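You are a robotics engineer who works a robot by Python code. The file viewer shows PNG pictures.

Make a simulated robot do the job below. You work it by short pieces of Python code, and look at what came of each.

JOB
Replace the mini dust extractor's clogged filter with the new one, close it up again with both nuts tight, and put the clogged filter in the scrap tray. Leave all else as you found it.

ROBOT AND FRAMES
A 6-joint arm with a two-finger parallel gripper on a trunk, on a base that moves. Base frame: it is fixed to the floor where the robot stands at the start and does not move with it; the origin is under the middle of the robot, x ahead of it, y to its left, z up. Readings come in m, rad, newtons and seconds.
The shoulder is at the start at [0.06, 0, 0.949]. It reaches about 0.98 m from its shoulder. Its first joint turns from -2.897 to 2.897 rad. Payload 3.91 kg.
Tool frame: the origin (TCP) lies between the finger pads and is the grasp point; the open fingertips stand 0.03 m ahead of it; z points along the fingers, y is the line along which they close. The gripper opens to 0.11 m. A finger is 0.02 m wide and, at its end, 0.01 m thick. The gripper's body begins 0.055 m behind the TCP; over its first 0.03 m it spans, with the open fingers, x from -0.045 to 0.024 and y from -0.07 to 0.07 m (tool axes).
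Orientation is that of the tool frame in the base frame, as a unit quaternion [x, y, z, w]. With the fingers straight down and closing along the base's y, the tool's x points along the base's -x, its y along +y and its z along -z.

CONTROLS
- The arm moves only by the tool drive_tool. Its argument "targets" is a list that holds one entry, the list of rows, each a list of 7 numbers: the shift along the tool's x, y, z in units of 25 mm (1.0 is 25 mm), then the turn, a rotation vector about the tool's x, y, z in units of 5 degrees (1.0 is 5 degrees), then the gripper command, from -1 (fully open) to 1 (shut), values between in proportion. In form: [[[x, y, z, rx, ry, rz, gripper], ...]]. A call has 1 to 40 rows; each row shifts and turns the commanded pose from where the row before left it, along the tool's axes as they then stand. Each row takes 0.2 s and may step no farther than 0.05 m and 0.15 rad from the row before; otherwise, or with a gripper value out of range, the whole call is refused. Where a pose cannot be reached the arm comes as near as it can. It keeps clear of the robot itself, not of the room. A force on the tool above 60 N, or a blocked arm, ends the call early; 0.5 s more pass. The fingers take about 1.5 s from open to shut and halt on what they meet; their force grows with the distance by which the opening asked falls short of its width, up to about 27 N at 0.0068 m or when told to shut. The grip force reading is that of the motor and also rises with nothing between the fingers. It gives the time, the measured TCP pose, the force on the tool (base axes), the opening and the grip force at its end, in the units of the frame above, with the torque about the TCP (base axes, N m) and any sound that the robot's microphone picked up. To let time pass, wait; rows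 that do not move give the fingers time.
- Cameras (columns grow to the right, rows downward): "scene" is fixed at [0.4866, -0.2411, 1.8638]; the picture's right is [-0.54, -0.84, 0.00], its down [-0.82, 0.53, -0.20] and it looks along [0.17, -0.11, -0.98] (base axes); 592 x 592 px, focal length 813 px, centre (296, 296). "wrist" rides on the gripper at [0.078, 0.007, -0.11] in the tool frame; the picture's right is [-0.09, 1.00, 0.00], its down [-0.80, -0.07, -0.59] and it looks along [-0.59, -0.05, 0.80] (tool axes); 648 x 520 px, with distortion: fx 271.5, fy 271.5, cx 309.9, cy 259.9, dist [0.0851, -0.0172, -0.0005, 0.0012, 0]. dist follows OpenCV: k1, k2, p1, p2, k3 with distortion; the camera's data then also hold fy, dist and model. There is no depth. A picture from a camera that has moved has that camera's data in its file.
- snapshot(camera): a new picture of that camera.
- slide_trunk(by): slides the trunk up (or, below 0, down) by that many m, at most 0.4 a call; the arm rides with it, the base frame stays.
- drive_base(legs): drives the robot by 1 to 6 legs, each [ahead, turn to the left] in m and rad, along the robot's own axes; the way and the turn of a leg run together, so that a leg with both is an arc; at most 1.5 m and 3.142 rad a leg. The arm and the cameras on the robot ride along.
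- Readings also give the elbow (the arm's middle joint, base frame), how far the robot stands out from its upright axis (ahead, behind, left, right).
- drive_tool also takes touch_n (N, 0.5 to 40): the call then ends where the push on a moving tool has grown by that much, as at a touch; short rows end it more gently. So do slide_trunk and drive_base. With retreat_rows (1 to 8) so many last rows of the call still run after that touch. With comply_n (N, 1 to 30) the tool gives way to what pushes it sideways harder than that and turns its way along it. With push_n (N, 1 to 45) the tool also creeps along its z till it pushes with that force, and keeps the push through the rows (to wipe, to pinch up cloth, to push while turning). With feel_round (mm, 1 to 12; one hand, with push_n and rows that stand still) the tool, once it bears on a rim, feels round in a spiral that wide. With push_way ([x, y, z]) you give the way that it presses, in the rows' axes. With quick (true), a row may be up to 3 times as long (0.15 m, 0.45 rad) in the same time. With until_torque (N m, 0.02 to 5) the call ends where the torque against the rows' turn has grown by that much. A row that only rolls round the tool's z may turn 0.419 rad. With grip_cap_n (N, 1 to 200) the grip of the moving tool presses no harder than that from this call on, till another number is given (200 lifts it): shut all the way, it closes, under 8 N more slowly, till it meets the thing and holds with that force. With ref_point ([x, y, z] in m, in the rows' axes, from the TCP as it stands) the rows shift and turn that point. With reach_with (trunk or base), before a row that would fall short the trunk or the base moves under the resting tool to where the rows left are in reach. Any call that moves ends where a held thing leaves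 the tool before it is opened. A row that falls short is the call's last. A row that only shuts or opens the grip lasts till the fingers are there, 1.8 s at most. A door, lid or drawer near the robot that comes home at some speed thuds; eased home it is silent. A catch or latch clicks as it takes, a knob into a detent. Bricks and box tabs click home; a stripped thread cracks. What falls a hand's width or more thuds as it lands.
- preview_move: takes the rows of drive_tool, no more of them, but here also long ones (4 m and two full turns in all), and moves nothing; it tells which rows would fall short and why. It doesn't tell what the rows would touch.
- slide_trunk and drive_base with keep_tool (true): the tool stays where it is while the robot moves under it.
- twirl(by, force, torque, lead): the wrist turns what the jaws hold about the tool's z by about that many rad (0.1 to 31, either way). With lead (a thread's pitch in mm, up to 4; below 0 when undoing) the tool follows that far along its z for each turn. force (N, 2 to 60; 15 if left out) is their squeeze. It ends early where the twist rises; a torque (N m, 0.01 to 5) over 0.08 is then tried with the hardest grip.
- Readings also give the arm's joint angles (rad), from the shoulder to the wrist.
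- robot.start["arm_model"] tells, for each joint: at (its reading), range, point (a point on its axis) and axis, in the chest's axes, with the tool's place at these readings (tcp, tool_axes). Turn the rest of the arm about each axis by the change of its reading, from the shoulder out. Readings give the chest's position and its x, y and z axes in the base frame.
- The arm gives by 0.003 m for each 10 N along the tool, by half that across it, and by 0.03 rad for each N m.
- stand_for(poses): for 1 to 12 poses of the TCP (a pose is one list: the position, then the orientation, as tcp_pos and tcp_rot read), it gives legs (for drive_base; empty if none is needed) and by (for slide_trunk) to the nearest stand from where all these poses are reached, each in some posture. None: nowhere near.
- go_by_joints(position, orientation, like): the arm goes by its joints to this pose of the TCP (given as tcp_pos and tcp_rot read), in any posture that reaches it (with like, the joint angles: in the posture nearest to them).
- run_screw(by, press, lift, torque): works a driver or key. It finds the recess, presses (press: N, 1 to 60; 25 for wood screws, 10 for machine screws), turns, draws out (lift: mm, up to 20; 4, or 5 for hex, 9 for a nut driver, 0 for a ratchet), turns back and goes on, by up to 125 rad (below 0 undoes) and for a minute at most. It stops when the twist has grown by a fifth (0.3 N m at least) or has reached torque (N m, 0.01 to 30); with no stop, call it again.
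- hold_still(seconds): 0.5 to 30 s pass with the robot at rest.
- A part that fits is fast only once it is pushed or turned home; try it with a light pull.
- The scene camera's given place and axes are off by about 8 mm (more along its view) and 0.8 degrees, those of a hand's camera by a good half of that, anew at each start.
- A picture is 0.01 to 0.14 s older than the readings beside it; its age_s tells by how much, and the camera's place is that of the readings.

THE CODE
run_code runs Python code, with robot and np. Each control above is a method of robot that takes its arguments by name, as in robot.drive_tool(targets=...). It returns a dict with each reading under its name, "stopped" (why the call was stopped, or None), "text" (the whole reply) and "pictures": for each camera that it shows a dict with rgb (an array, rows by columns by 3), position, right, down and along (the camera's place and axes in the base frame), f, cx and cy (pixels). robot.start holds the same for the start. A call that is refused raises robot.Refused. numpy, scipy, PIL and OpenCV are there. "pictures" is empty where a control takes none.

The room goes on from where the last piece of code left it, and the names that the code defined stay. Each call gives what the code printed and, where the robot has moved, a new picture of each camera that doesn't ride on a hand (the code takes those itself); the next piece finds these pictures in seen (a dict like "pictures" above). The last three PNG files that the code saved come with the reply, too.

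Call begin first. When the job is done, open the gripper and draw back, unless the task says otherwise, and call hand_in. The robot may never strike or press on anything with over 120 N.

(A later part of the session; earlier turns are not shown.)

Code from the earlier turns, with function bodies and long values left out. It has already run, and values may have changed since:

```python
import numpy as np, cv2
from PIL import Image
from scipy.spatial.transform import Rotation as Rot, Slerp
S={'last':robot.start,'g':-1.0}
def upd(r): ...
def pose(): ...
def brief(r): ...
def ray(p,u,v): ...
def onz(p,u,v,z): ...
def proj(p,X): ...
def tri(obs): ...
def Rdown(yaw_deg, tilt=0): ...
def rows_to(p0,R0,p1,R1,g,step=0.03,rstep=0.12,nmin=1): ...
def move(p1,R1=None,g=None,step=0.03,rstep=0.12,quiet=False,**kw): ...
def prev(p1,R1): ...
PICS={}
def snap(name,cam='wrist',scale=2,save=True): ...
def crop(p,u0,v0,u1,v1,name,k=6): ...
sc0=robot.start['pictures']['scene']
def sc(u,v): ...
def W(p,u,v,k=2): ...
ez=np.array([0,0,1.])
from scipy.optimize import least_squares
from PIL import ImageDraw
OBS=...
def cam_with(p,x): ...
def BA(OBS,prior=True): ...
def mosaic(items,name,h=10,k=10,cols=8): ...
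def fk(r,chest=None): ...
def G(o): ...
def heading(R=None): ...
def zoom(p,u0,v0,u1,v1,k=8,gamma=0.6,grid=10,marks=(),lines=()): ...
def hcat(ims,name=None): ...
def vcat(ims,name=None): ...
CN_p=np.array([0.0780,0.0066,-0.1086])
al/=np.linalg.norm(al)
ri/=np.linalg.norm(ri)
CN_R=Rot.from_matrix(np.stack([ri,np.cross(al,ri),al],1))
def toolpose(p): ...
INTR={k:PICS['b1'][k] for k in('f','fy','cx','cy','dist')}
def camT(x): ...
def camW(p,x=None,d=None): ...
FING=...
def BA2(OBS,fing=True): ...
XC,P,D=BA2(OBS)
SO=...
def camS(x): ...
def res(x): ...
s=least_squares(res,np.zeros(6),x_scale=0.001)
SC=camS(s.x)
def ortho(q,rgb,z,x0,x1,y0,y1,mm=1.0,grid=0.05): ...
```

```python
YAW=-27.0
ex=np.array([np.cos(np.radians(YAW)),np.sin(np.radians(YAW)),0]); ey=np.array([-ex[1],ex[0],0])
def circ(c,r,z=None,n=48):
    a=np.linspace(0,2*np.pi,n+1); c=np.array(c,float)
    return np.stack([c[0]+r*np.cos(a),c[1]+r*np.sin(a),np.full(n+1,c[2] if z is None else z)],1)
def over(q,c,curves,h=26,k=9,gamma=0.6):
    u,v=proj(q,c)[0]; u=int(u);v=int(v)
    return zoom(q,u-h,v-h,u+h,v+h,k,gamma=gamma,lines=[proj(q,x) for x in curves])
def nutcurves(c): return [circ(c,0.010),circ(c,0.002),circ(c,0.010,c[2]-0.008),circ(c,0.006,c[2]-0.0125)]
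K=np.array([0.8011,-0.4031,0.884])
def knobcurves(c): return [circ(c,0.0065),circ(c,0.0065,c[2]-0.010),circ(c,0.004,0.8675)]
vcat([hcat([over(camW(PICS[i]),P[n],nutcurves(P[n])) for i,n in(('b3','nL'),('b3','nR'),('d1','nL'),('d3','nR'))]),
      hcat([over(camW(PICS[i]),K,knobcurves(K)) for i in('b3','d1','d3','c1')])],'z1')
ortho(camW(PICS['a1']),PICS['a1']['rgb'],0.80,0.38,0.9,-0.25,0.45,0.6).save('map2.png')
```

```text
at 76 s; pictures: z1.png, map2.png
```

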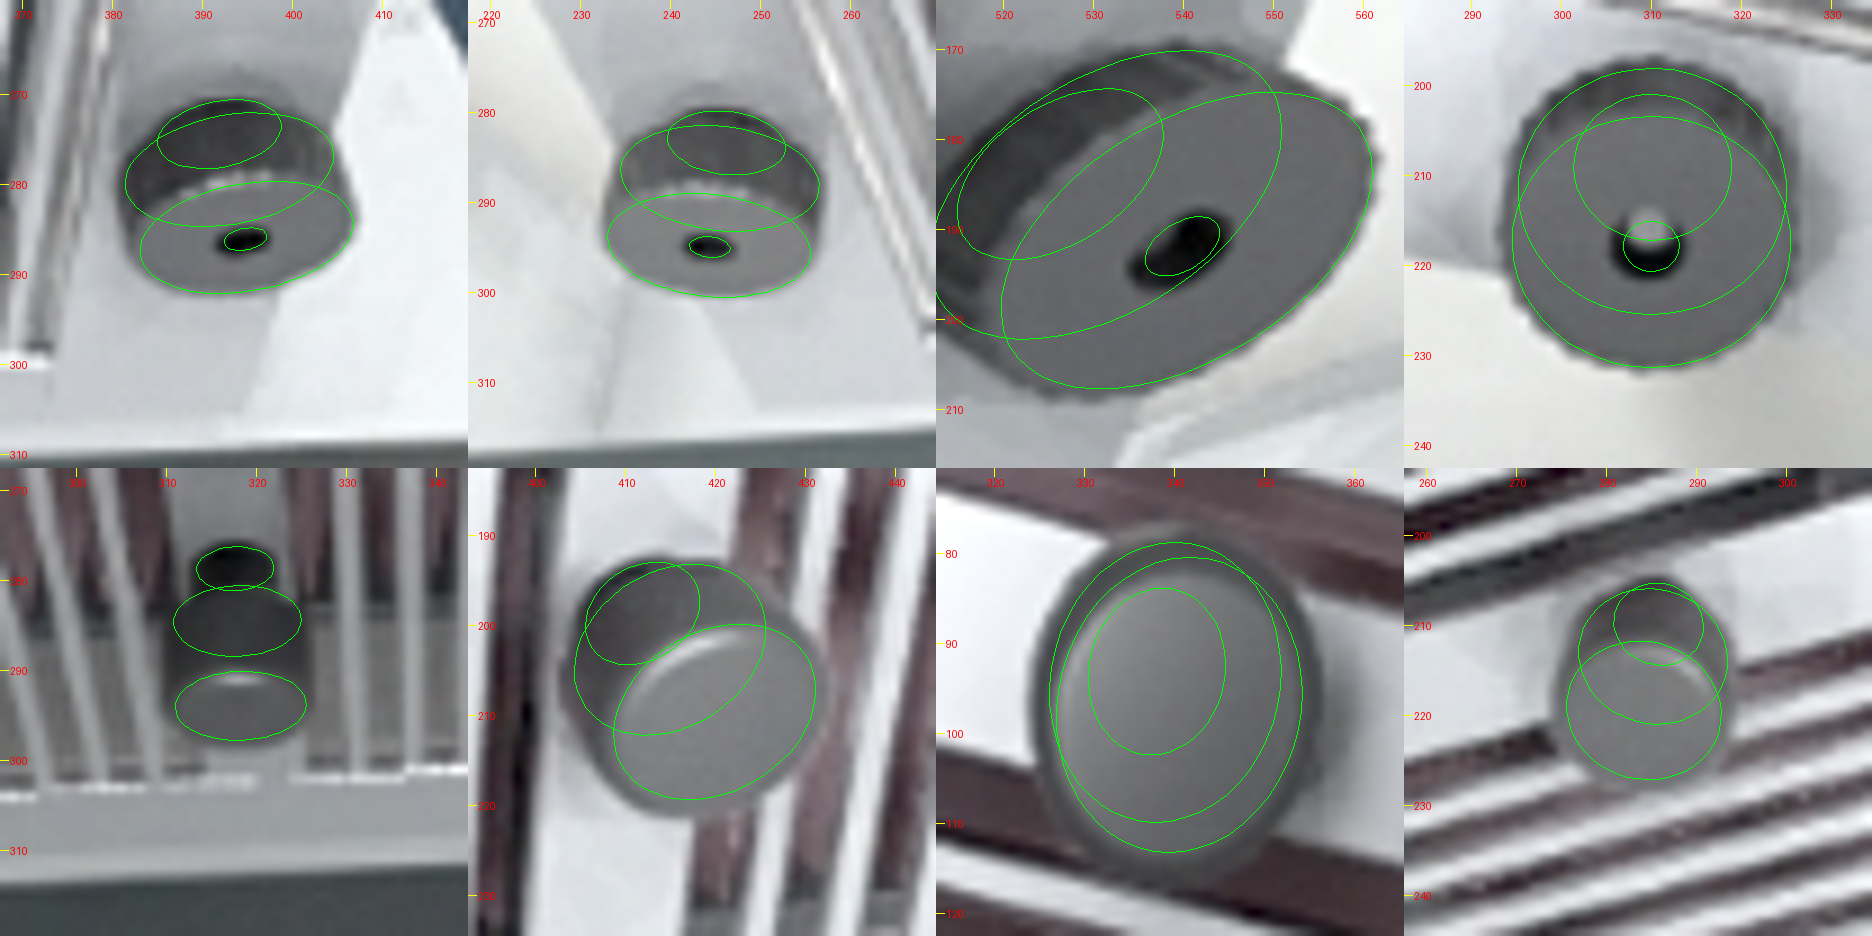

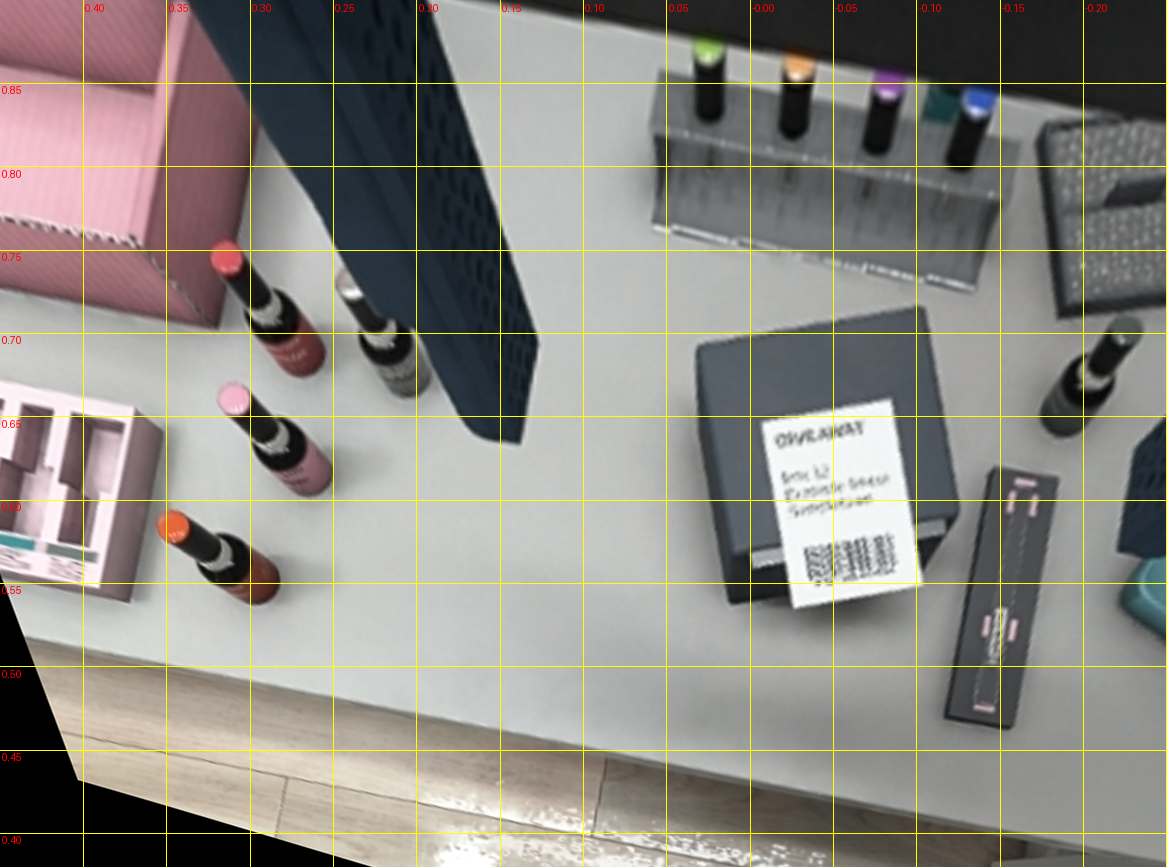

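```python
from scipy.ndimage import map_coordinates, gaussian_filter
from scipy.optimize import minimize
from scipy.spatial import ConvexHull
def fit_cyl(q,c0,r,h,rng=0.004,freez=False):
    g=np.log(gaussian_filter(q['rgb'].astype(float).mean(2),0.6)+15)
    def score(c):
        pts=proj(q,np.vstack([circ(c,r,n=60)[:-1],circ(c,r,c[2]-h,n=60)[:-1]])); H=pts[ConvexHull(pts).vertices]
        H=np.vstack([H,H[:1]]); s=np.r_[0,np.cumsum(np.linalg.norm(np.diff(H,axis=0),axis=1))]; t=np.linspace(0,s[-1],100,endpoint=False)
        B=np.stack([np.interp(t,s,H[:,0]),np.interp(t,s,H[:,1])],1); T=np.roll(B,-1,0)-np.roll(B,1,0); N=np.stack([T[:,1],-T[:,0]],1); N/=np.linalg.norm(N,axis=1)[:,None]
        f=lambda X: map_coordinates(g,[X[:,1],X[:,0]],order=1)
        return np.mean(np.tanh((f(B+0.8*N)-f(B-0.8*N))/0.6))
    c0=np.array(c0,float); best=max(((score(c0+[dx,dy,0]),dx,dy) for dx in np.arange(-rng,rng+1e-6,0.0008) for dy in np.arange(-rng,rng+1e-6,0.0008)))
    s=minimize(lambda d:-score(c0+[d[0]/1000,d[1]/1000,0]),np.array(best[1:])*1000,method='Nelder-Mead',options=dict(xatol=0.02,fatol=1e-5,initial_simplex=np.array(best[1:])*1000+np.array([[0,0],[.4,0],[0,.4]])))
    return c0+[s.x[0]/1000,s.x[1]/1000,0],-s.fun
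def nutcurves(c): return [circ(c,0.0107),circ(c,0.0028),circ(c,0.0107,c[2]-0.008)]
def axis_at(p,z):
    tp,R=toolpose(p); a=R.apply([0,0,1]); return tp+a*(z-tp[2])/a[2]
def nudge(d,rv=(0,0,0),n=1,**kw):
    R=pose()[1]; row=list(R.inv().apply(np.array(d,float))/n/0.025)+list(R.inv().apply(np.array(rv,float))/n/np.radians(5))+[S['g']]
    return upd(robot.drive_tool(targets=[[[float(x) for x in row]]*n],**kw))
def servo(c0,r=0.0107,h=0.008,iters=4,tol=0.0004,name='sv'):
    for i in range(iters+1):
        p=snap(name,save=False); q=camW(p); c,sc_=fit_cyl(q,c0,r,h); e=c-axis_at(p,c[2]); print('seen',c,'score %.2f'%sc_,'err mm',e*1000)
        if np.linalg.norm(e)<tol or i==iters: break
        nudge([e[0],e[1],0])
    return c,p,q
for i,n in(('d1','nR'),('d2','nR'),('d3','nR'),('d1','nL'),('c2','nL'),('b2','nL')): print(i,n,fit_cyl(camW(PICS[i]),P[n],0.0107,0.008))
nR=P['nR'].copy(); nL=P['nL'].copy()
move([nR[0],nR[1],0.97],Rdown(-100),g=G(0.036),quiet=True)
move([nR[0],nR[1],0.915],Rdown(-100),step=0.015)
c,p,q=servo(nR)
over(q,c,nutcurves(c),h=60,k=8).save('z1.png')
```

```text
d1 nR (array([ 0.7707, -0.4633,  0.8804]), np.float64(0.5814913008584028))
d2 nR (array([ 0.7709, -0.4633,  0.8804]), np.float64(0.5725620148062582))
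d3 nR (array([ 0.7705, -0.4629,  0.8804]), np.float64(0.6436892222206833))
d1 nL (array([ 0.8318, -0.3434,  0.88  ]), np.float64(0.6310323815235975))
c2 nL (array([ 0.8319, -0.3435,  0.88  ]), np.float64(0.4160016539972905))
b2 nL (array([ 0.8319, -0.3432,  0.88  ]), np.float64(0.6441214020000349))
t:79.6 | tcp_pos:[0.7728, -0.4631, 0.9141] | tcp_rot:[0.764, 0.645, -0.001, 0.002] | wrist_force:[-0.5, -0.5, 0.1] | moment:[-0.02, -0.01, 0.04] | opening:0.0365 | grasp_force:0.1 | joint angles:[0.367, 0.794, 0.0, 1.103, -0.003, 1.239, 1.157] | stopped: None
   > joints allow a turn about the tool's z of: [1.745, -4.014]
seen [ 0.7712 -0.4642  0.8804] score 0.63 err mm [-1.0066 -1.0333  0.    ]
seen [ 0.7698 -0.4634  0.8804] score 0.60 err mm [ 0.6321 -0.1529  0.    ]
seen [ 0.7693 -0.4649  0.8804] score 0.63 err mm [-0.699   0.0456  0.    ]
seen [ 0.7701 -0.4645  0.8804] score 0.60 err mm [ 0.1103 -0.1453  0.    ]
at 81 s; pictures: scene, z1.png
```

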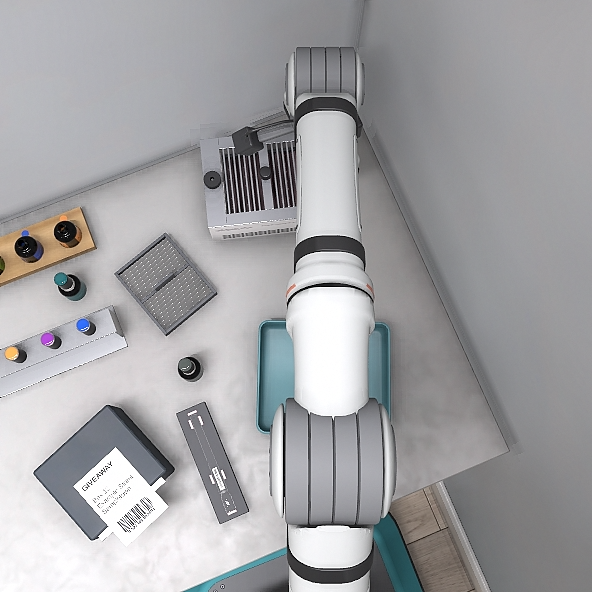

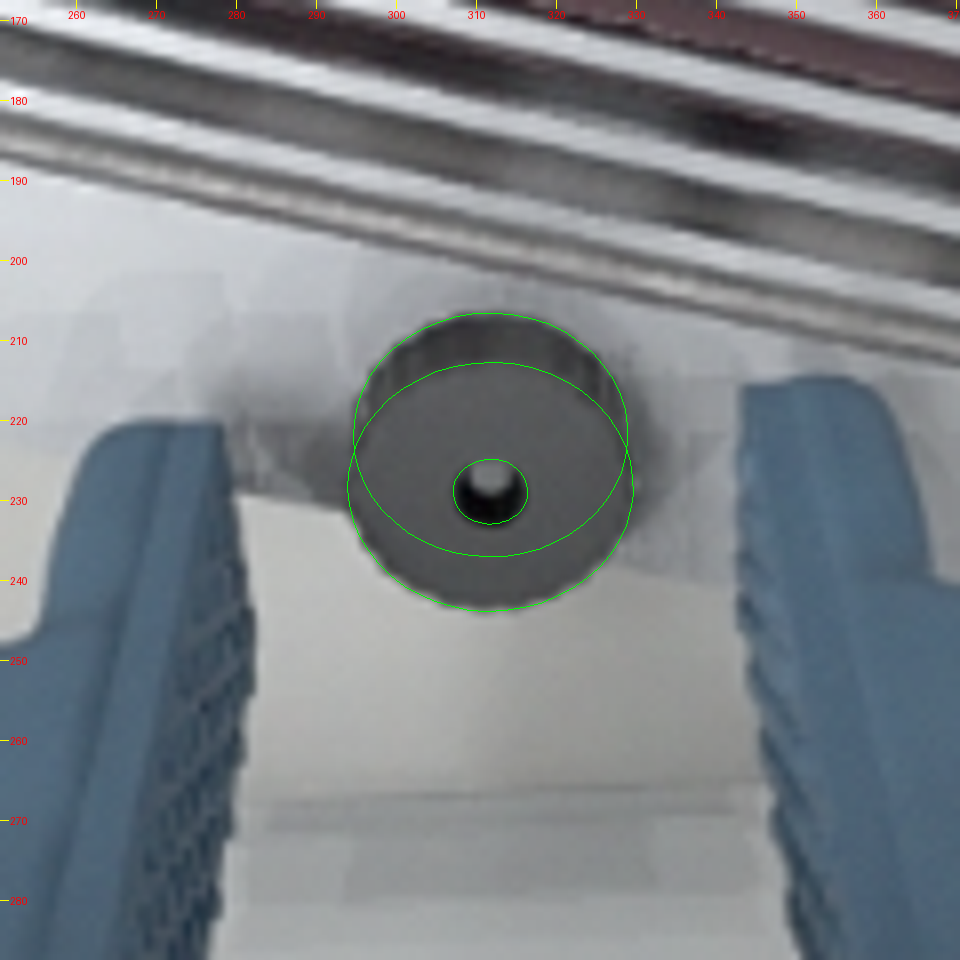

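```python
r=nudge([0,0,-0.010],n=2); brief(r)
r=nudge([0,0,-0.010],n=14,touch_n=2.0); brief(r)
r=upd(robot.hold_still(seconds=0.5)); brief(r)
p=snap('t',save=False); print(toolpose(p)[0])
```

```text
t:82.1 | tcp_pos:[0.7692, -0.4635, 0.9045] | tcp_rot:[0.765, 0.645, -0.001, 0.003] | wrist_force:[0.3, 0.2, 0.3] | moment:[0.01, -0.02, 0.0] | opening:0.0365 | grasp_force:0.0 | joint angles:[0.368, 0.798, 0.0, 1.122, -0.003, 1.216, 1.155] | stopped: None
   > joints allow a turn about the tool's z of: [1.745, -4.014]
t:84.7 | tcp_pos:[0.7705, -0.4653, 0.8976] | tcp_rot:[0.764, 0.646, -0.001, 0.002] | wrist_force:[-0.3, 1.1, 0.7] | moment:[0.05, 0.01, -0.02] | opening:0.0365 | grasp_force:0.4 | joint angles:[0.37, 0.805, 0.0, 1.124, -0.003, 1.21, 1.154] | stopped: stopped in row 11: the force on the tool changed by as much as was asked; the commanded pose now lies on the row's line, as far along as the tool got
   > joints allow a turn about the tool's z of: [1.745, -4.014]
   > stopped in row 11: the force on the tool changed by as much as was asked; the commanded pose now lies on the row's line, as far along as the tool got
t:85.2 | tcp_pos:[0.7705, -0.4654, 0.8976] | tcp_rot:[0.765, 0.644, -0.001, 0.002] | wrist_force:[0.0, 0.3, 0.6] | moment:[0.03, 0.04, 0.01] | opening:0.0365 | grasp_force:0.3 | joint angles:[0.37, 0.805, 0.0, 1.124, -0.003, 1.21, 1.154] | stopped: None
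   > mean force: [-0.02, 0.59, 0.88]
[ 0.7696 -0.4651  0.8981]
at 85 s; pictures: scene
```

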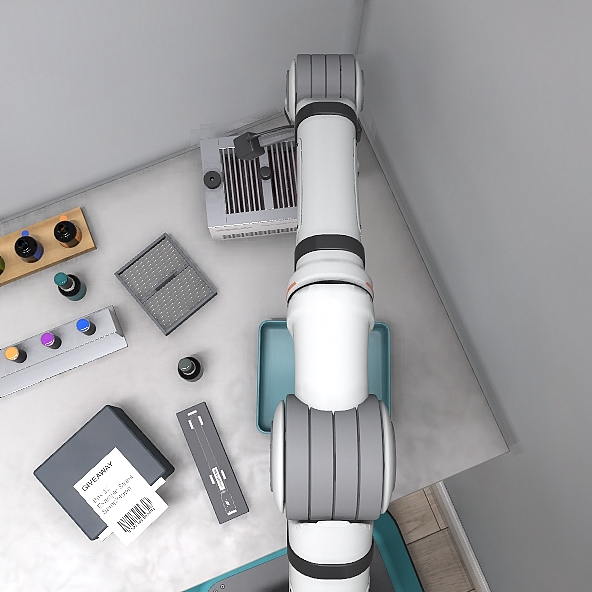

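```python
r=nudge([0,0,0.0027]); brief(r)
c,p,q=servo(nR,iters=3,tol=0.0005)
print(toolpose(p)[0])
r=upd(robot.twirl(by=-0.6,force=25,torque=0.6,lead=-0.8)); brief(r); print('heading',heading())
p=snap('e1')
```

```text
t:85.7 | tcp_pos:[0.7707, -0.4636, 0.901] | tcp_rot:[0.765, 0.644, -0.002, 0.002] | wrist_force:[0.3, 0.0, -0.3] | moment:[-0.02, 0.01, -0.03] | opening:0.0365 | grasp_force:0.0 | joint angles:[0.368, 0.803, 0.0, 1.121, -0.003, 1.213, 1.155] | stopped: None
   > joints allow a turn about the tool's z of: [1.745, -4.014]
seen [ 0.7704 -0.4645  0.8804] score 0.62 err mm [-0.4654 -0.5924  0.    ]
seen [ 0.7711 -0.4647  0.8804] score 0.61 err mm [0.9417 0.1649 0.    ]
seen [ 0.7699 -0.4644  0.8804] score 0.63 err mm [-0.4425  0.6544  0.    ]
seen [ 0.77   -0.4644  0.8804] score 0.61 err mm [-0.1075  0.3866  0.    ]
[ 0.7701 -0.4647  0.9022]
t:92.1 | tcp_pos:[0.7709, -0.4648, 0.9034] | tcp_rot:[0.539, 0.842, 0.0, 0.003] | wrist_force:[-0.2, -0.2, -0.8] | moment:[0.02, 0.01, 0.01] | opening:0.0327 | grasp_force:0.1 | joint angles:[0.37, 0.801, 0.0, 1.122, 0.0, 1.211, 0.553] | stopped: None
   > mean force: [-0.22, 0.11, 0.24]
   > fingers rolled: -0.593
   > strokes: 1
heading -65.25053972736042
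at 92 s; pictures: scene, e1.png
```

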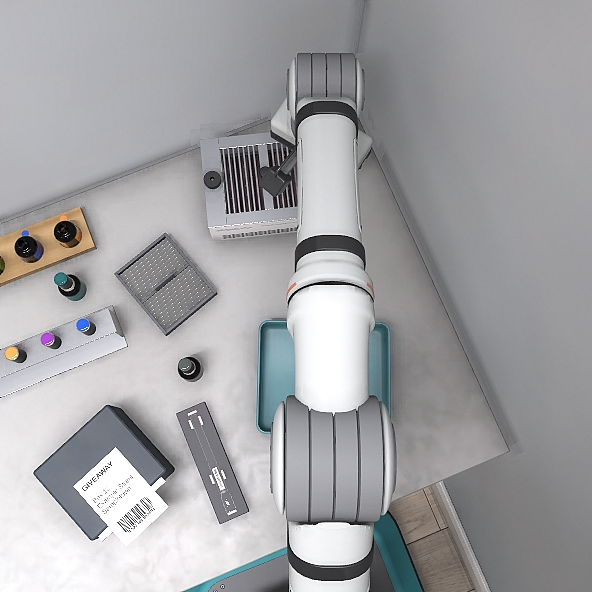

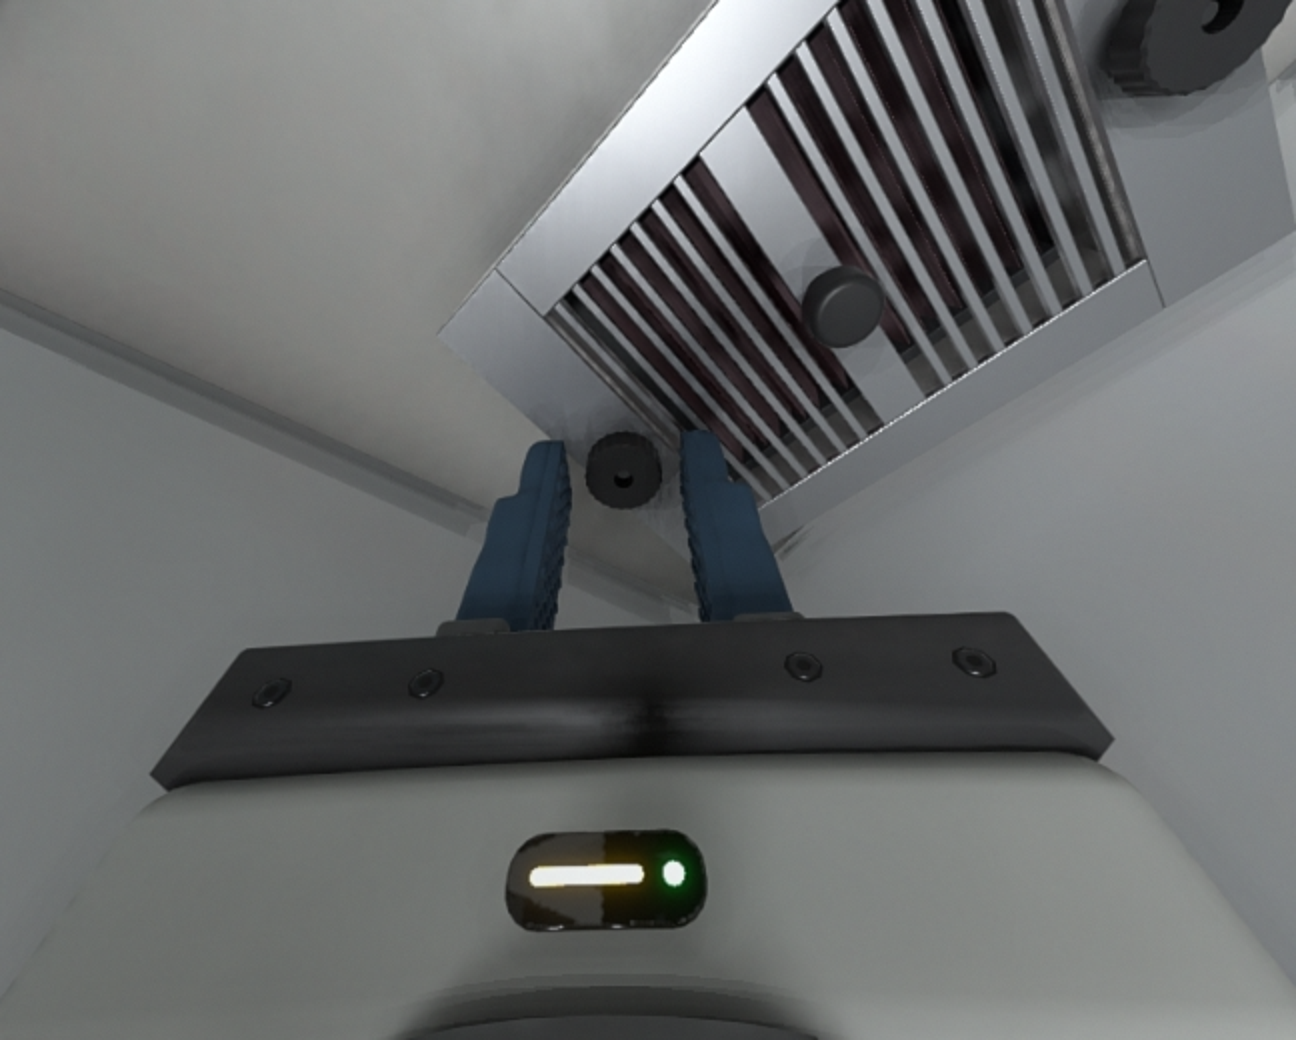

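```python
S['g']=G(0.034)
def roll_to(h):
    d=np.radians((h-heading()+180)%360-180); n=max(1,int(np.ceil(abs(d)/0.35)))
    return upd(robot.drive_tool(targets=[[[0,0,0,0,0,float(-d/n/np.radians(5)),S['g']]]*n]))
def servo3(c0,ztcp,r=0.0107,h=0.008,iters=3,tol=0.0006,name='sv'):
    for i in range(iters+1):
        p=snap(name,save=False); q=camW(p); c,sc_=fit_cyl(q,c0,r,h); e=c-axis_at(p,c[2]); e[2]=ztcp-toolpose(p)[0][2]
        print('  seen',c,'score %.2f'%sc_,'err mm',(e*1000).round(1))
        if (np.linalg.norm(e[:2])<tol and abs(e[2])<0.001) or i==iters: break
        nudge(e*[.8,.8,.8])
    return c,p,q
r=roll_to(-130); brief(r)
c,p,q=servo3(nR,0.9005)
r=upd(robot.twirl(by=-2.6,force=20,torque=0.6,lead=-0.8)); brief(r); print('heading',heading())
p=snap('e2',save=False); q=camW(p); c,_=fit_cyl(q,nR,0.0107,0.008); print(c)
over(q,c,nutcurves(c),h=60,k=8).save('z1.png')
```

```text
t:93.3 | tcp_pos:[0.7697, -0.4646, 0.9017] | tcp_rot:[0.906, 0.422, 0.001, 0.001] | wrist_force:[0.5, -0.5, -0.2] | moment:[0.02, -0.03, -0.02] | opening:0.0343 | grasp_force:0.0 | joint angles:[0.372, 0.801, 0.0, 1.124, 0.0, 1.213, 1.684] | stopped: None
   > joints allow a turn about the tool's z of: [1.222, -4.538]
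  seen [ 0.7706 -0.4637  0.8804] score 0.60 err mm [ 0.9  0.8 -0.6]
  seen [ 0.7696 -0.4643  0.8804] score 0.63 err mm [-1.4  0.1 -1.3]
  seen [ 0.7699 -0.4643  0.8804] score 0.63 err mm [-0.7 -0.8 -0.9]
  seen [ 0.77   -0.4638  0.8804] score 0.61 err mm [0.1 0.6 0.5]
t:104.7 | tcp_pos:[0.7697, -0.4638, 0.899] | tcp_rot:[-0.167, 0.986, 0.0, 0.0] | wrist_force:[-0.1, -0.7, 0.2] | moment:[-0.04, 0.01, 0.01] | opening:0.0329 | grasp_force:0.0 | joint angles:[0.37, 0.806, 0.0, 1.119, 0.002, 1.216, -0.922] | stopped: None
   > mean force: [-0.13, 0.03, 0.48]
   > fingers rolled: -2.601
   > strokes: 2
heading 19.226051734189415
[ 0.7691 -0.464   0.8804]
at 105 s; pictures: scene, z1.png
```

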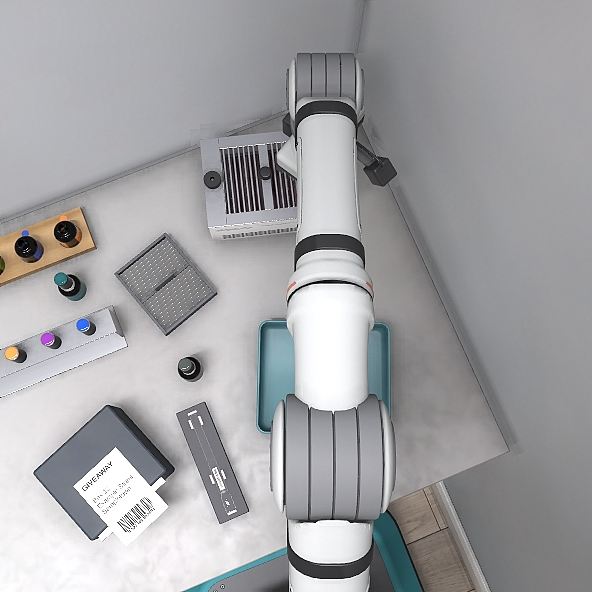

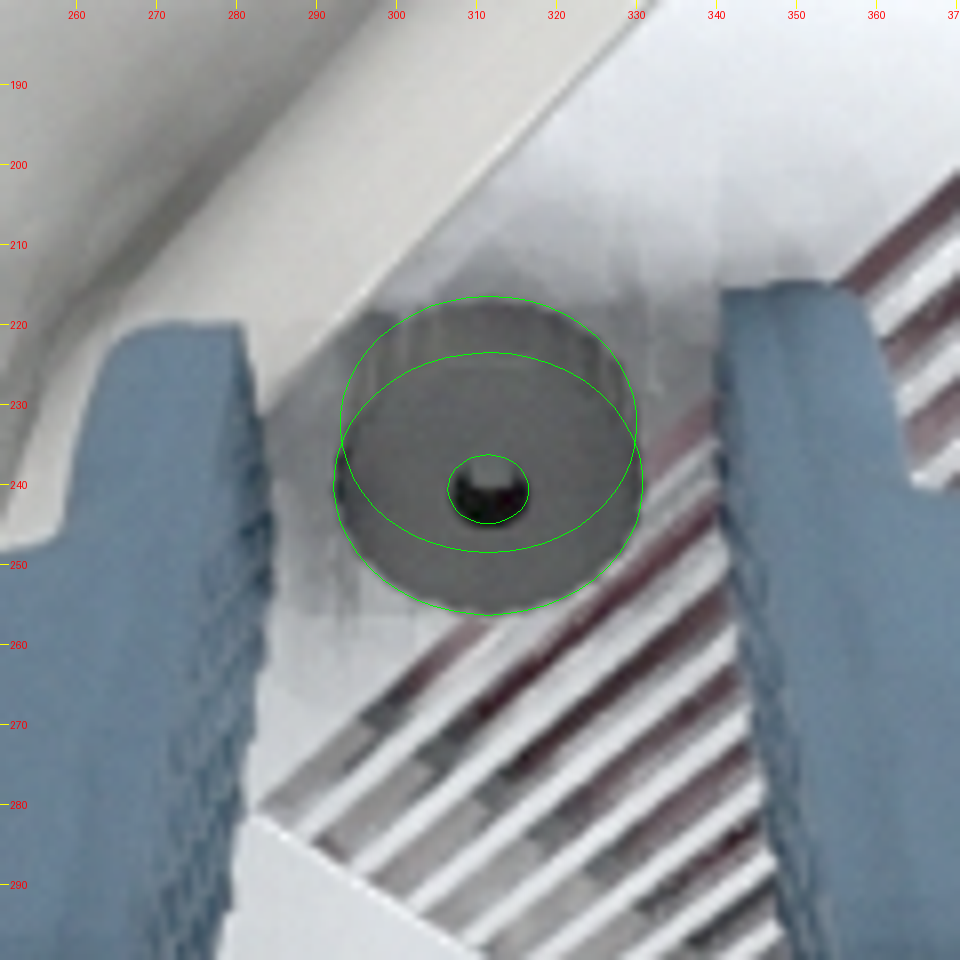

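```python
def two_view(pA,pB,c0,r=0.0107,h=0.008):
    tA,RA=toolpose(pA); tB,RB=toolpose(pB); tm=(tA+tB)/2; obs=[]
    for p,t in((pA,tA),(pB,tB)):
        q=camW(p,d=np.r_[tm-t,0,0,0]); c,s_=fit_cyl(q,c0,r,h,rng=0.0032); obs.append((q,)+tuple(proj(q,c)[0]))
    X,e=tri(obs); return X,tm,e
def undo_loop(c0,h0,by,n,lead=-0.8,depth=0.0205):
    c=np.array(c0)
    for i in range(n):
        pA=snap('A',save=False); S['g']=G(0.034); roll_to(h0); pB=snap('B',save=False)
        c,tm,e=two_view(pA,pB,c); err=c+[0,0,depth]-tm
        if np.abs(err).max()>0.005: print('large error',c,tm); break
        if np.linalg.norm(err)>0.0007: nudge(err*0.7)
        r=upd(robot.twirl(by=by,force=15,lead=lead))
        print(i,'nut',c,'err',(err*1000).round(1),'| tcp',r['tcp_pos'],'open',r['opening'],'rolled',r.get('fingers rolled'),'strokes',r.get('strokes'),r['stopped'],[l for l in r['text'].split('\n') if 'sound' in l or 'heard' in l])
        if r['stopped'] or r['opening']<0.025: print(r['text']); break
    return c
c=undo_loop(nR,-130,-2.6,5)
p=snap('e2',save=False); q=camW(p)
over(q,c,nutcurves(c),h=60,k=8).save('z1.png')
```

```text
0 nut [ 0.7693 -0.4639  0.88  ] err [-0.5 -0.2  1. ] | tcp [0.7715, -0.4642, 0.902] open 0.0318 rolled -2.601 strokes 2 None []
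1 nut [ 0.7703 -0.4638  0.8817] err [-0.2 -0.2 -0.3] | tcp [0.7686, -0.4642, 0.9021] open 0.0329 rolled -2.601 strokes 2 None []
2 nut [ 0.77   -0.4642  0.8817] err [ 0.8  0.5 -0.4] | tcp [0.7707, -0.4636, 0.9015] open 0.0342 rolled -2.601 strokes 2 None []
3 nut [ 0.7695 -0.4636  0.8818] err [-1.   0.   0.4] | tcp [0.7688, -0.4635, 0.9028] open 0.0321 rolled -2.601 strokes 2 None []
4 nut [ 0.7696 -0.4641  0.8825] err [ 0.6 -0.7  0.7] | tcp [0.7705, -0.464, 0.9026] open 0.0336 rolled -2.601 strokes 2 None []
at 166 s; pictures: scene, z1.png
```

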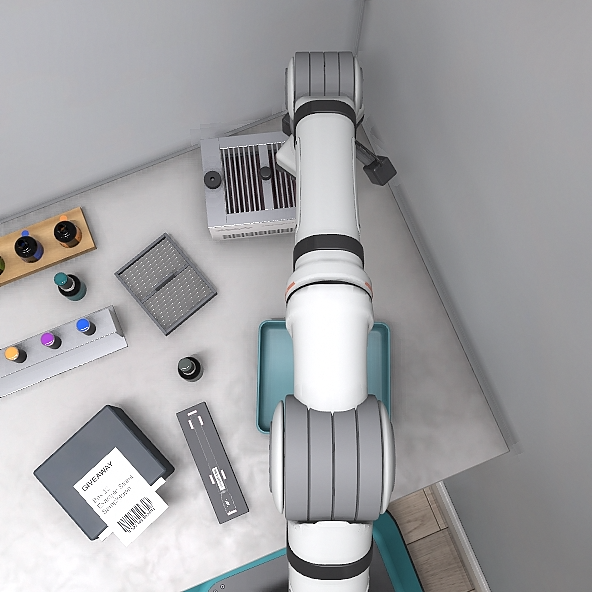

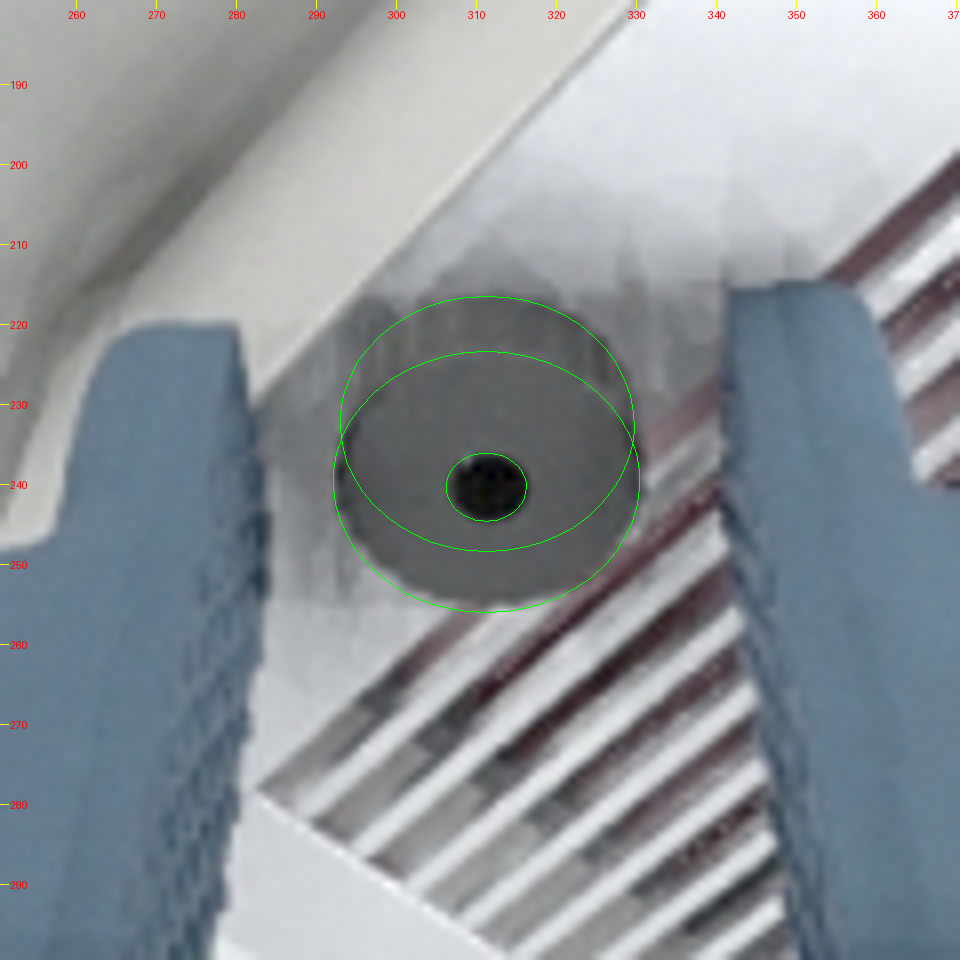

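```python
c=undo_loop(c,-130,-2.6,8)
p=snap('e2',save=False); q=camW(p)
over(q,c,nutcurves(c),h=60,k=8).save('z1.png')
```

```text
0 nut [ 0.7692 -0.4639  0.8834] err [-1.1 -0.4  0.8] | tcp [0.7706, -0.4641, 0.9036] open 0.0341 rolled -2.601 strokes 2 None []
1 nut [ 0.7701 -0.4644  0.883 ] err [ 0.5 -0.3 -0.5] | tcp [0.7702, -0.4639, 0.9097] open 0.02 rolled -2.601 strokes 2 it has come off its thread and is still held []
t: 189.6
tcp_pos: [0.7702, -0.4639, 0.9097]
tcp_rot: [-0.167, 0.986, -0.002, 0.001]
wrist_force: [-0.9, 0.2, -0.2]
moment: [0.0, 0.06, -0.01]
opening: 0.02
grasp_force: 15.8
joint angles: [0.37, 0.796, 0.0, 1.114, -0.002, 1.225, -0.92]
elbow: [0.4676, -0.2609, 1.201]
trunk travel left (down, up): [-0.374, 0.236]
robot x, y, heading: [0.1486, -0.0782, -0.214]
stands out: [0.739, 0.26, 0.263, 0.305]
chest position: [0.1499, -0.0777, 0.9477]
chest axes: [[0.9767, -0.2144, -0.0002], [0.2144, 0.9767, 0.0], [0.0002, -0.0001, 1.0]]
fingers rolled: -2.601
strokes: 2
stopped: it has come off its thread and is still held
at 190 s; pictures: scene, z1.png
```

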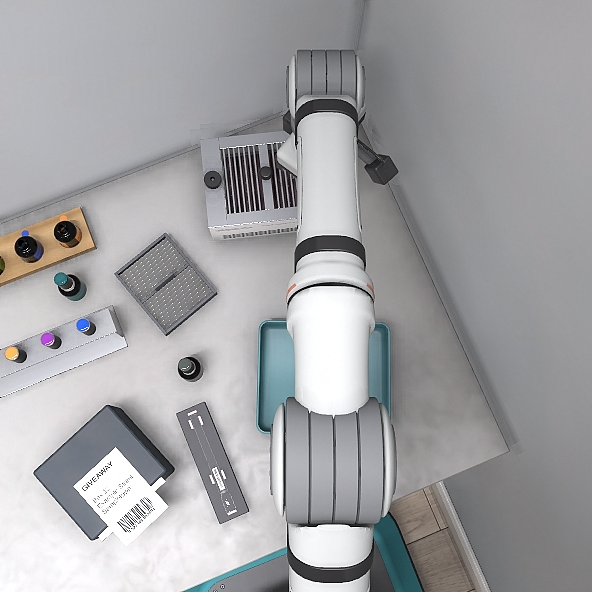

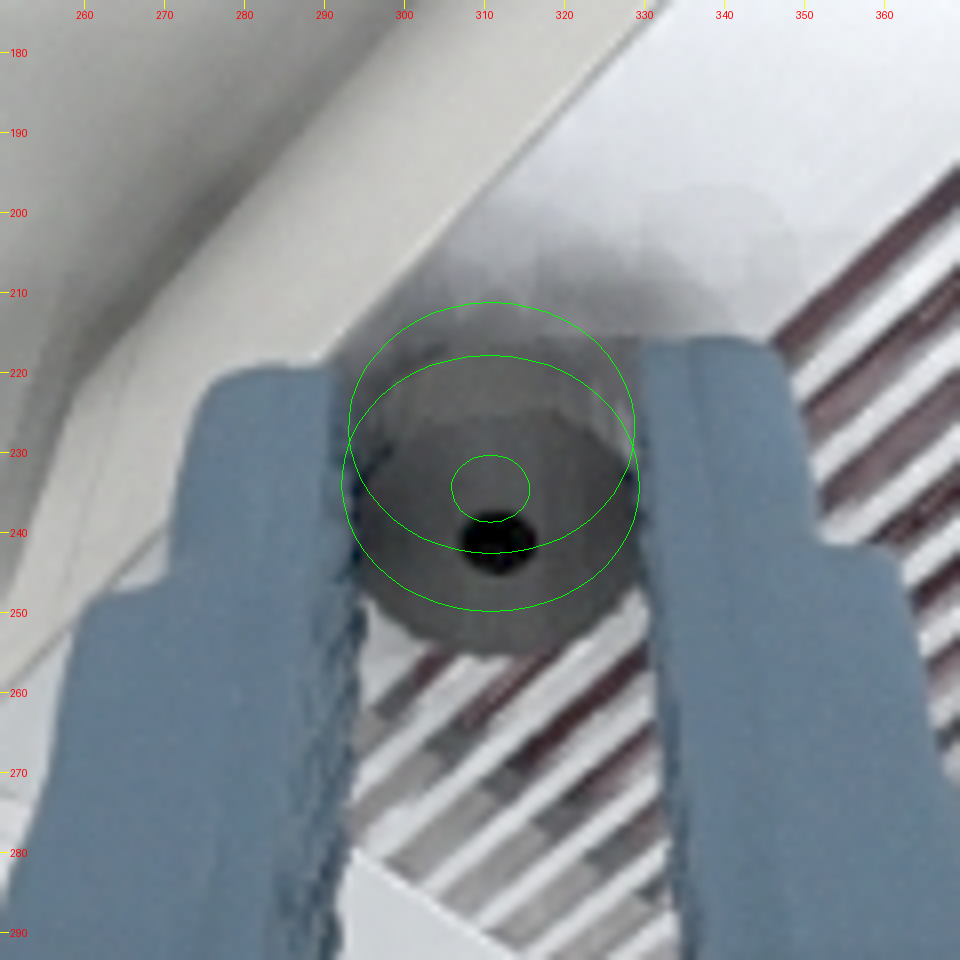

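```python
S['g']=1.0
r=nudge([0,0,0.02],n=8,grip_cap_n=15,touch_n=6); brief(r)
r=move([0.755,-0.455,0.95],Rdown(YAW),quiet=True)
snap('f1')
PK_R=np.array([0.662,-0.415,0])
r=move(PK_R+0.95*ez,Rdown(YAW),quiet=True)
r=move(PK_R+0.845*ez,Rdown(YAW),step=0.02)
snap('f2')
```

```text
t:191.7 | tcp_pos:[0.7682, -0.4646, 0.9293] | tcp_rot:[-0.166, 0.986, -0.003, 0.002] | wrist_force:[-0.5, 0.2, -1.0] | moment:[0.0, 0.0, -0.01] | opening:0.02 | grasp_force:15.8 | joint angles:[0.372, 0.777, 0.0, 1.091, -0.002, 1.265, -0.92] | stopped: None
   > joints allow a turn about the tool's z of: [3.84, -2.094]
t:196.2 | tcp_pos:[0.6634, -0.4163, 0.8436] | tcp_rot:[0.233, 0.972, 0.0, 0.0] | wrist_force:[0.3, 0.5, -0.3] | moment:[-0.02, 0.01, 0.03] | opening:0.02 | grasp_force:16.2 | joint angles:[0.405, 0.588, 0.0, 1.691, 0.002, 0.862, -0.15] | stopped: None
   > joints allow a turn about the tool's z of: [3.142, -2.793]
at 196 s; pictures: scene, f1.png, f2.png
```

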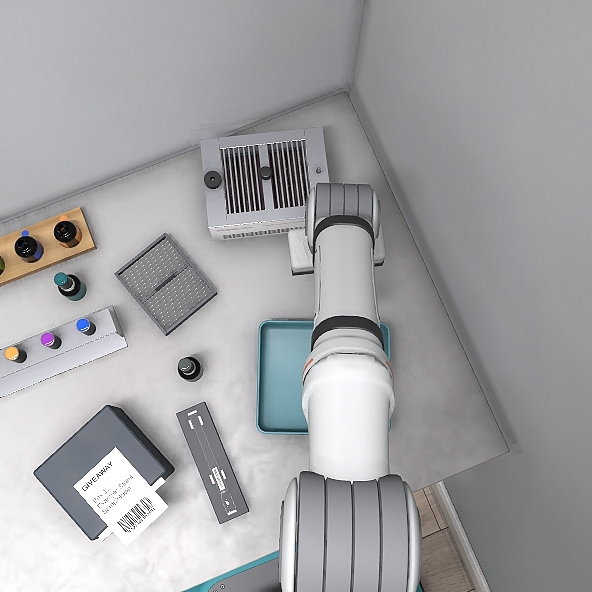

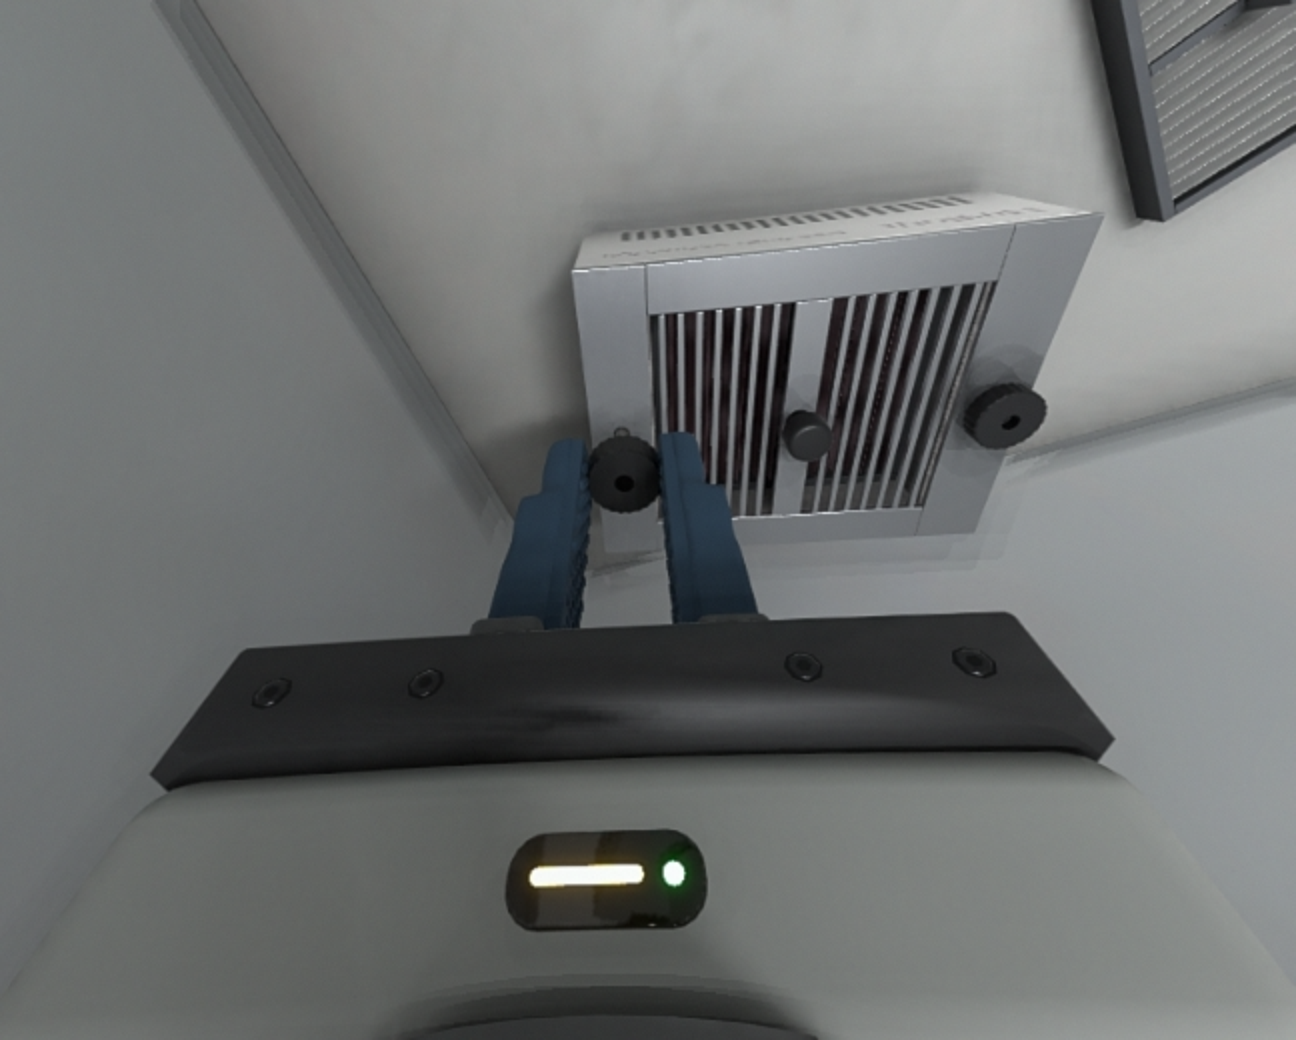

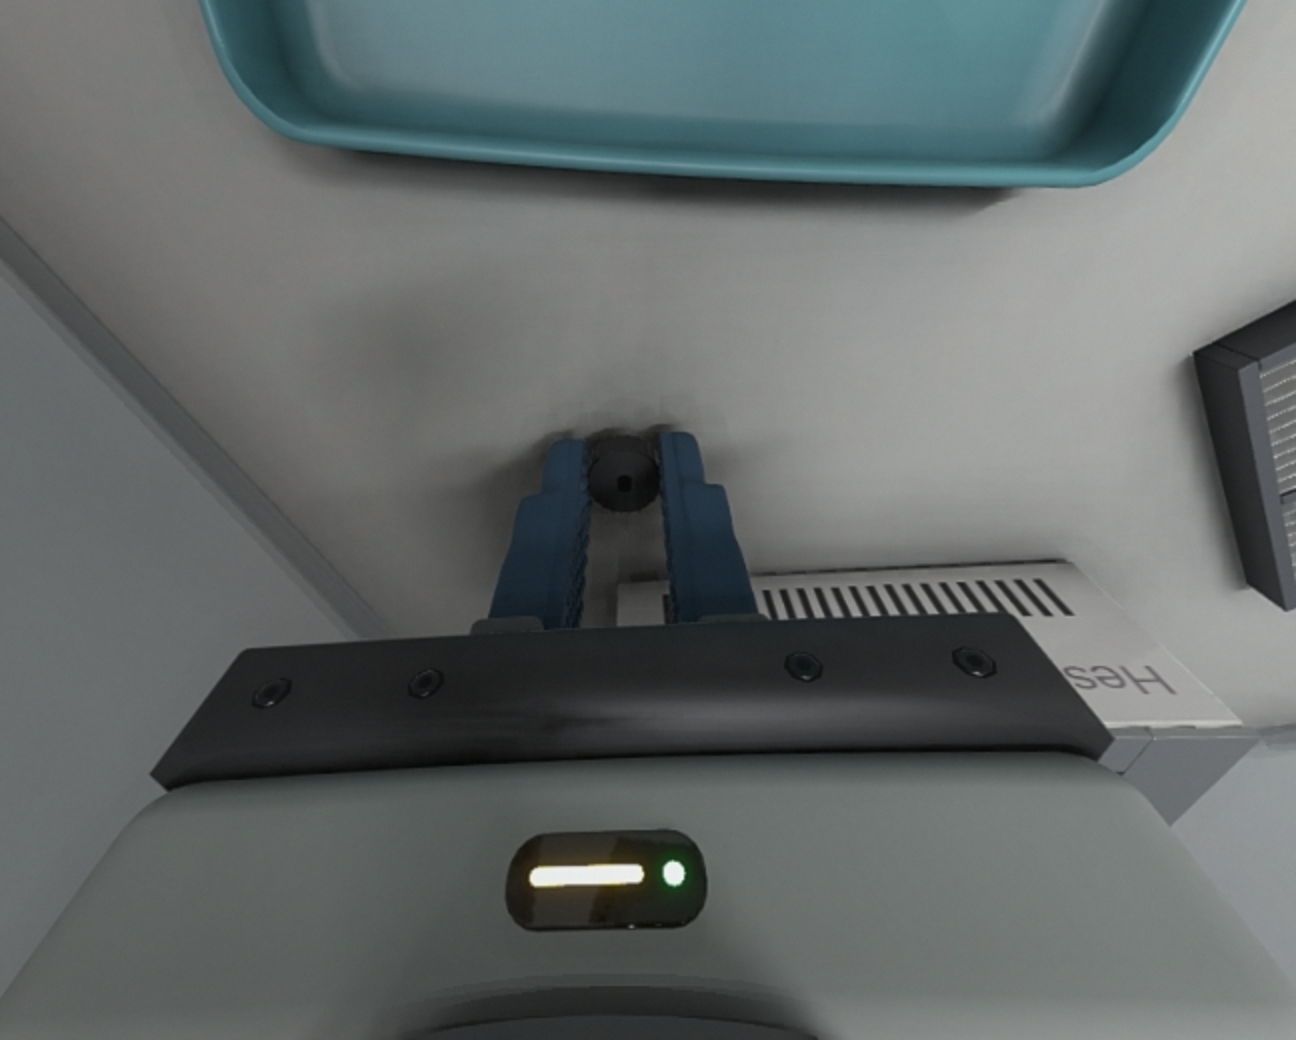

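```python
def grip(g,n=1,**kw):
    S['g']=g; return upd(robot.drive_tool(targets=[[[0,0,0,0,0,0,g]]*n],**kw))
r=nudge([0,0,-0.006],n=2)
r=nudge([0,0,-0.010],n=16,touch_n=2.0); brief(r)
r=grip(G(0.036),2); brief(r)
p=snap('f3',save=False)
r=nudge([0,0,0.03],n=3)
p2=snap('f4',save=False)
NR_park,_=fit_cyl(camW(p2),PK_R+0.8125*ez,0.0107,0.008); print(NR_park,_)
move(PK_R+0.95*ez,quiet=True)
move(nR*[1,1,0]-0.05*ex+0.93*ez,Rdown(YAW),quiet=True)
p3=snap('f5',save=False)
hcat([over(camW(p),NR_park,nutcurves(NR_park),h=40,k=7),over(camW(p2),NR_park,nutcurves(NR_park),h=40,k=7),over(camW(p3),nR,[circ(nR,0.003,0.8677)],h=20,k=14)],'z1')
```

```text
t:199.3 | tcp_pos:[0.6628, -0.4165, 0.8326] | tcp_rot:[0.233, 0.972, 0.0, 0.001] | wrist_force:[-0.4, -0.6, 1.2] | moment:[-0.04, 0.01, 0.03] | opening:0.02 | grasp_force:15.9 | joint angles:[0.405, 0.604, 0.0, 1.696, 0.002, 0.84, -0.15] | stopped: stopped in row 10: the force on the tool changed by as much as was asked; the commanded pose now lies on the row's line, as far along as the tool got
   > joints allow a turn about the tool's z of: [3.142, -2.793]
   > stopped in row 10: the force on the tool changed by as much as was asked; the commanded pose now lies on the row's line, as far along as the tool got
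t:200.3 | tcp_pos:[0.6629, -0.4165, 0.8323] | tcp_rot:[0.233, 0.972, -0.001, 0.001] | wrist_force:[-0.2, -0.3, -0.3] | moment:[0.01, 0.02, 0.01] | opening:0.0364 | grasp_force:0.0 | joint angles:[0.405, 0.604, 0.0, 1.696, 0.002, 0.84, -0.15] | stopped: None
   > mean force: [0.16, -0.01, 0.41]
   > joints allow a turn about the tool's z of: [3.142, -2.793]
[ 0.6644 -0.4158  0.8125] 0.44409048330739137
at 203 s; pictures: scene, z1.png
```

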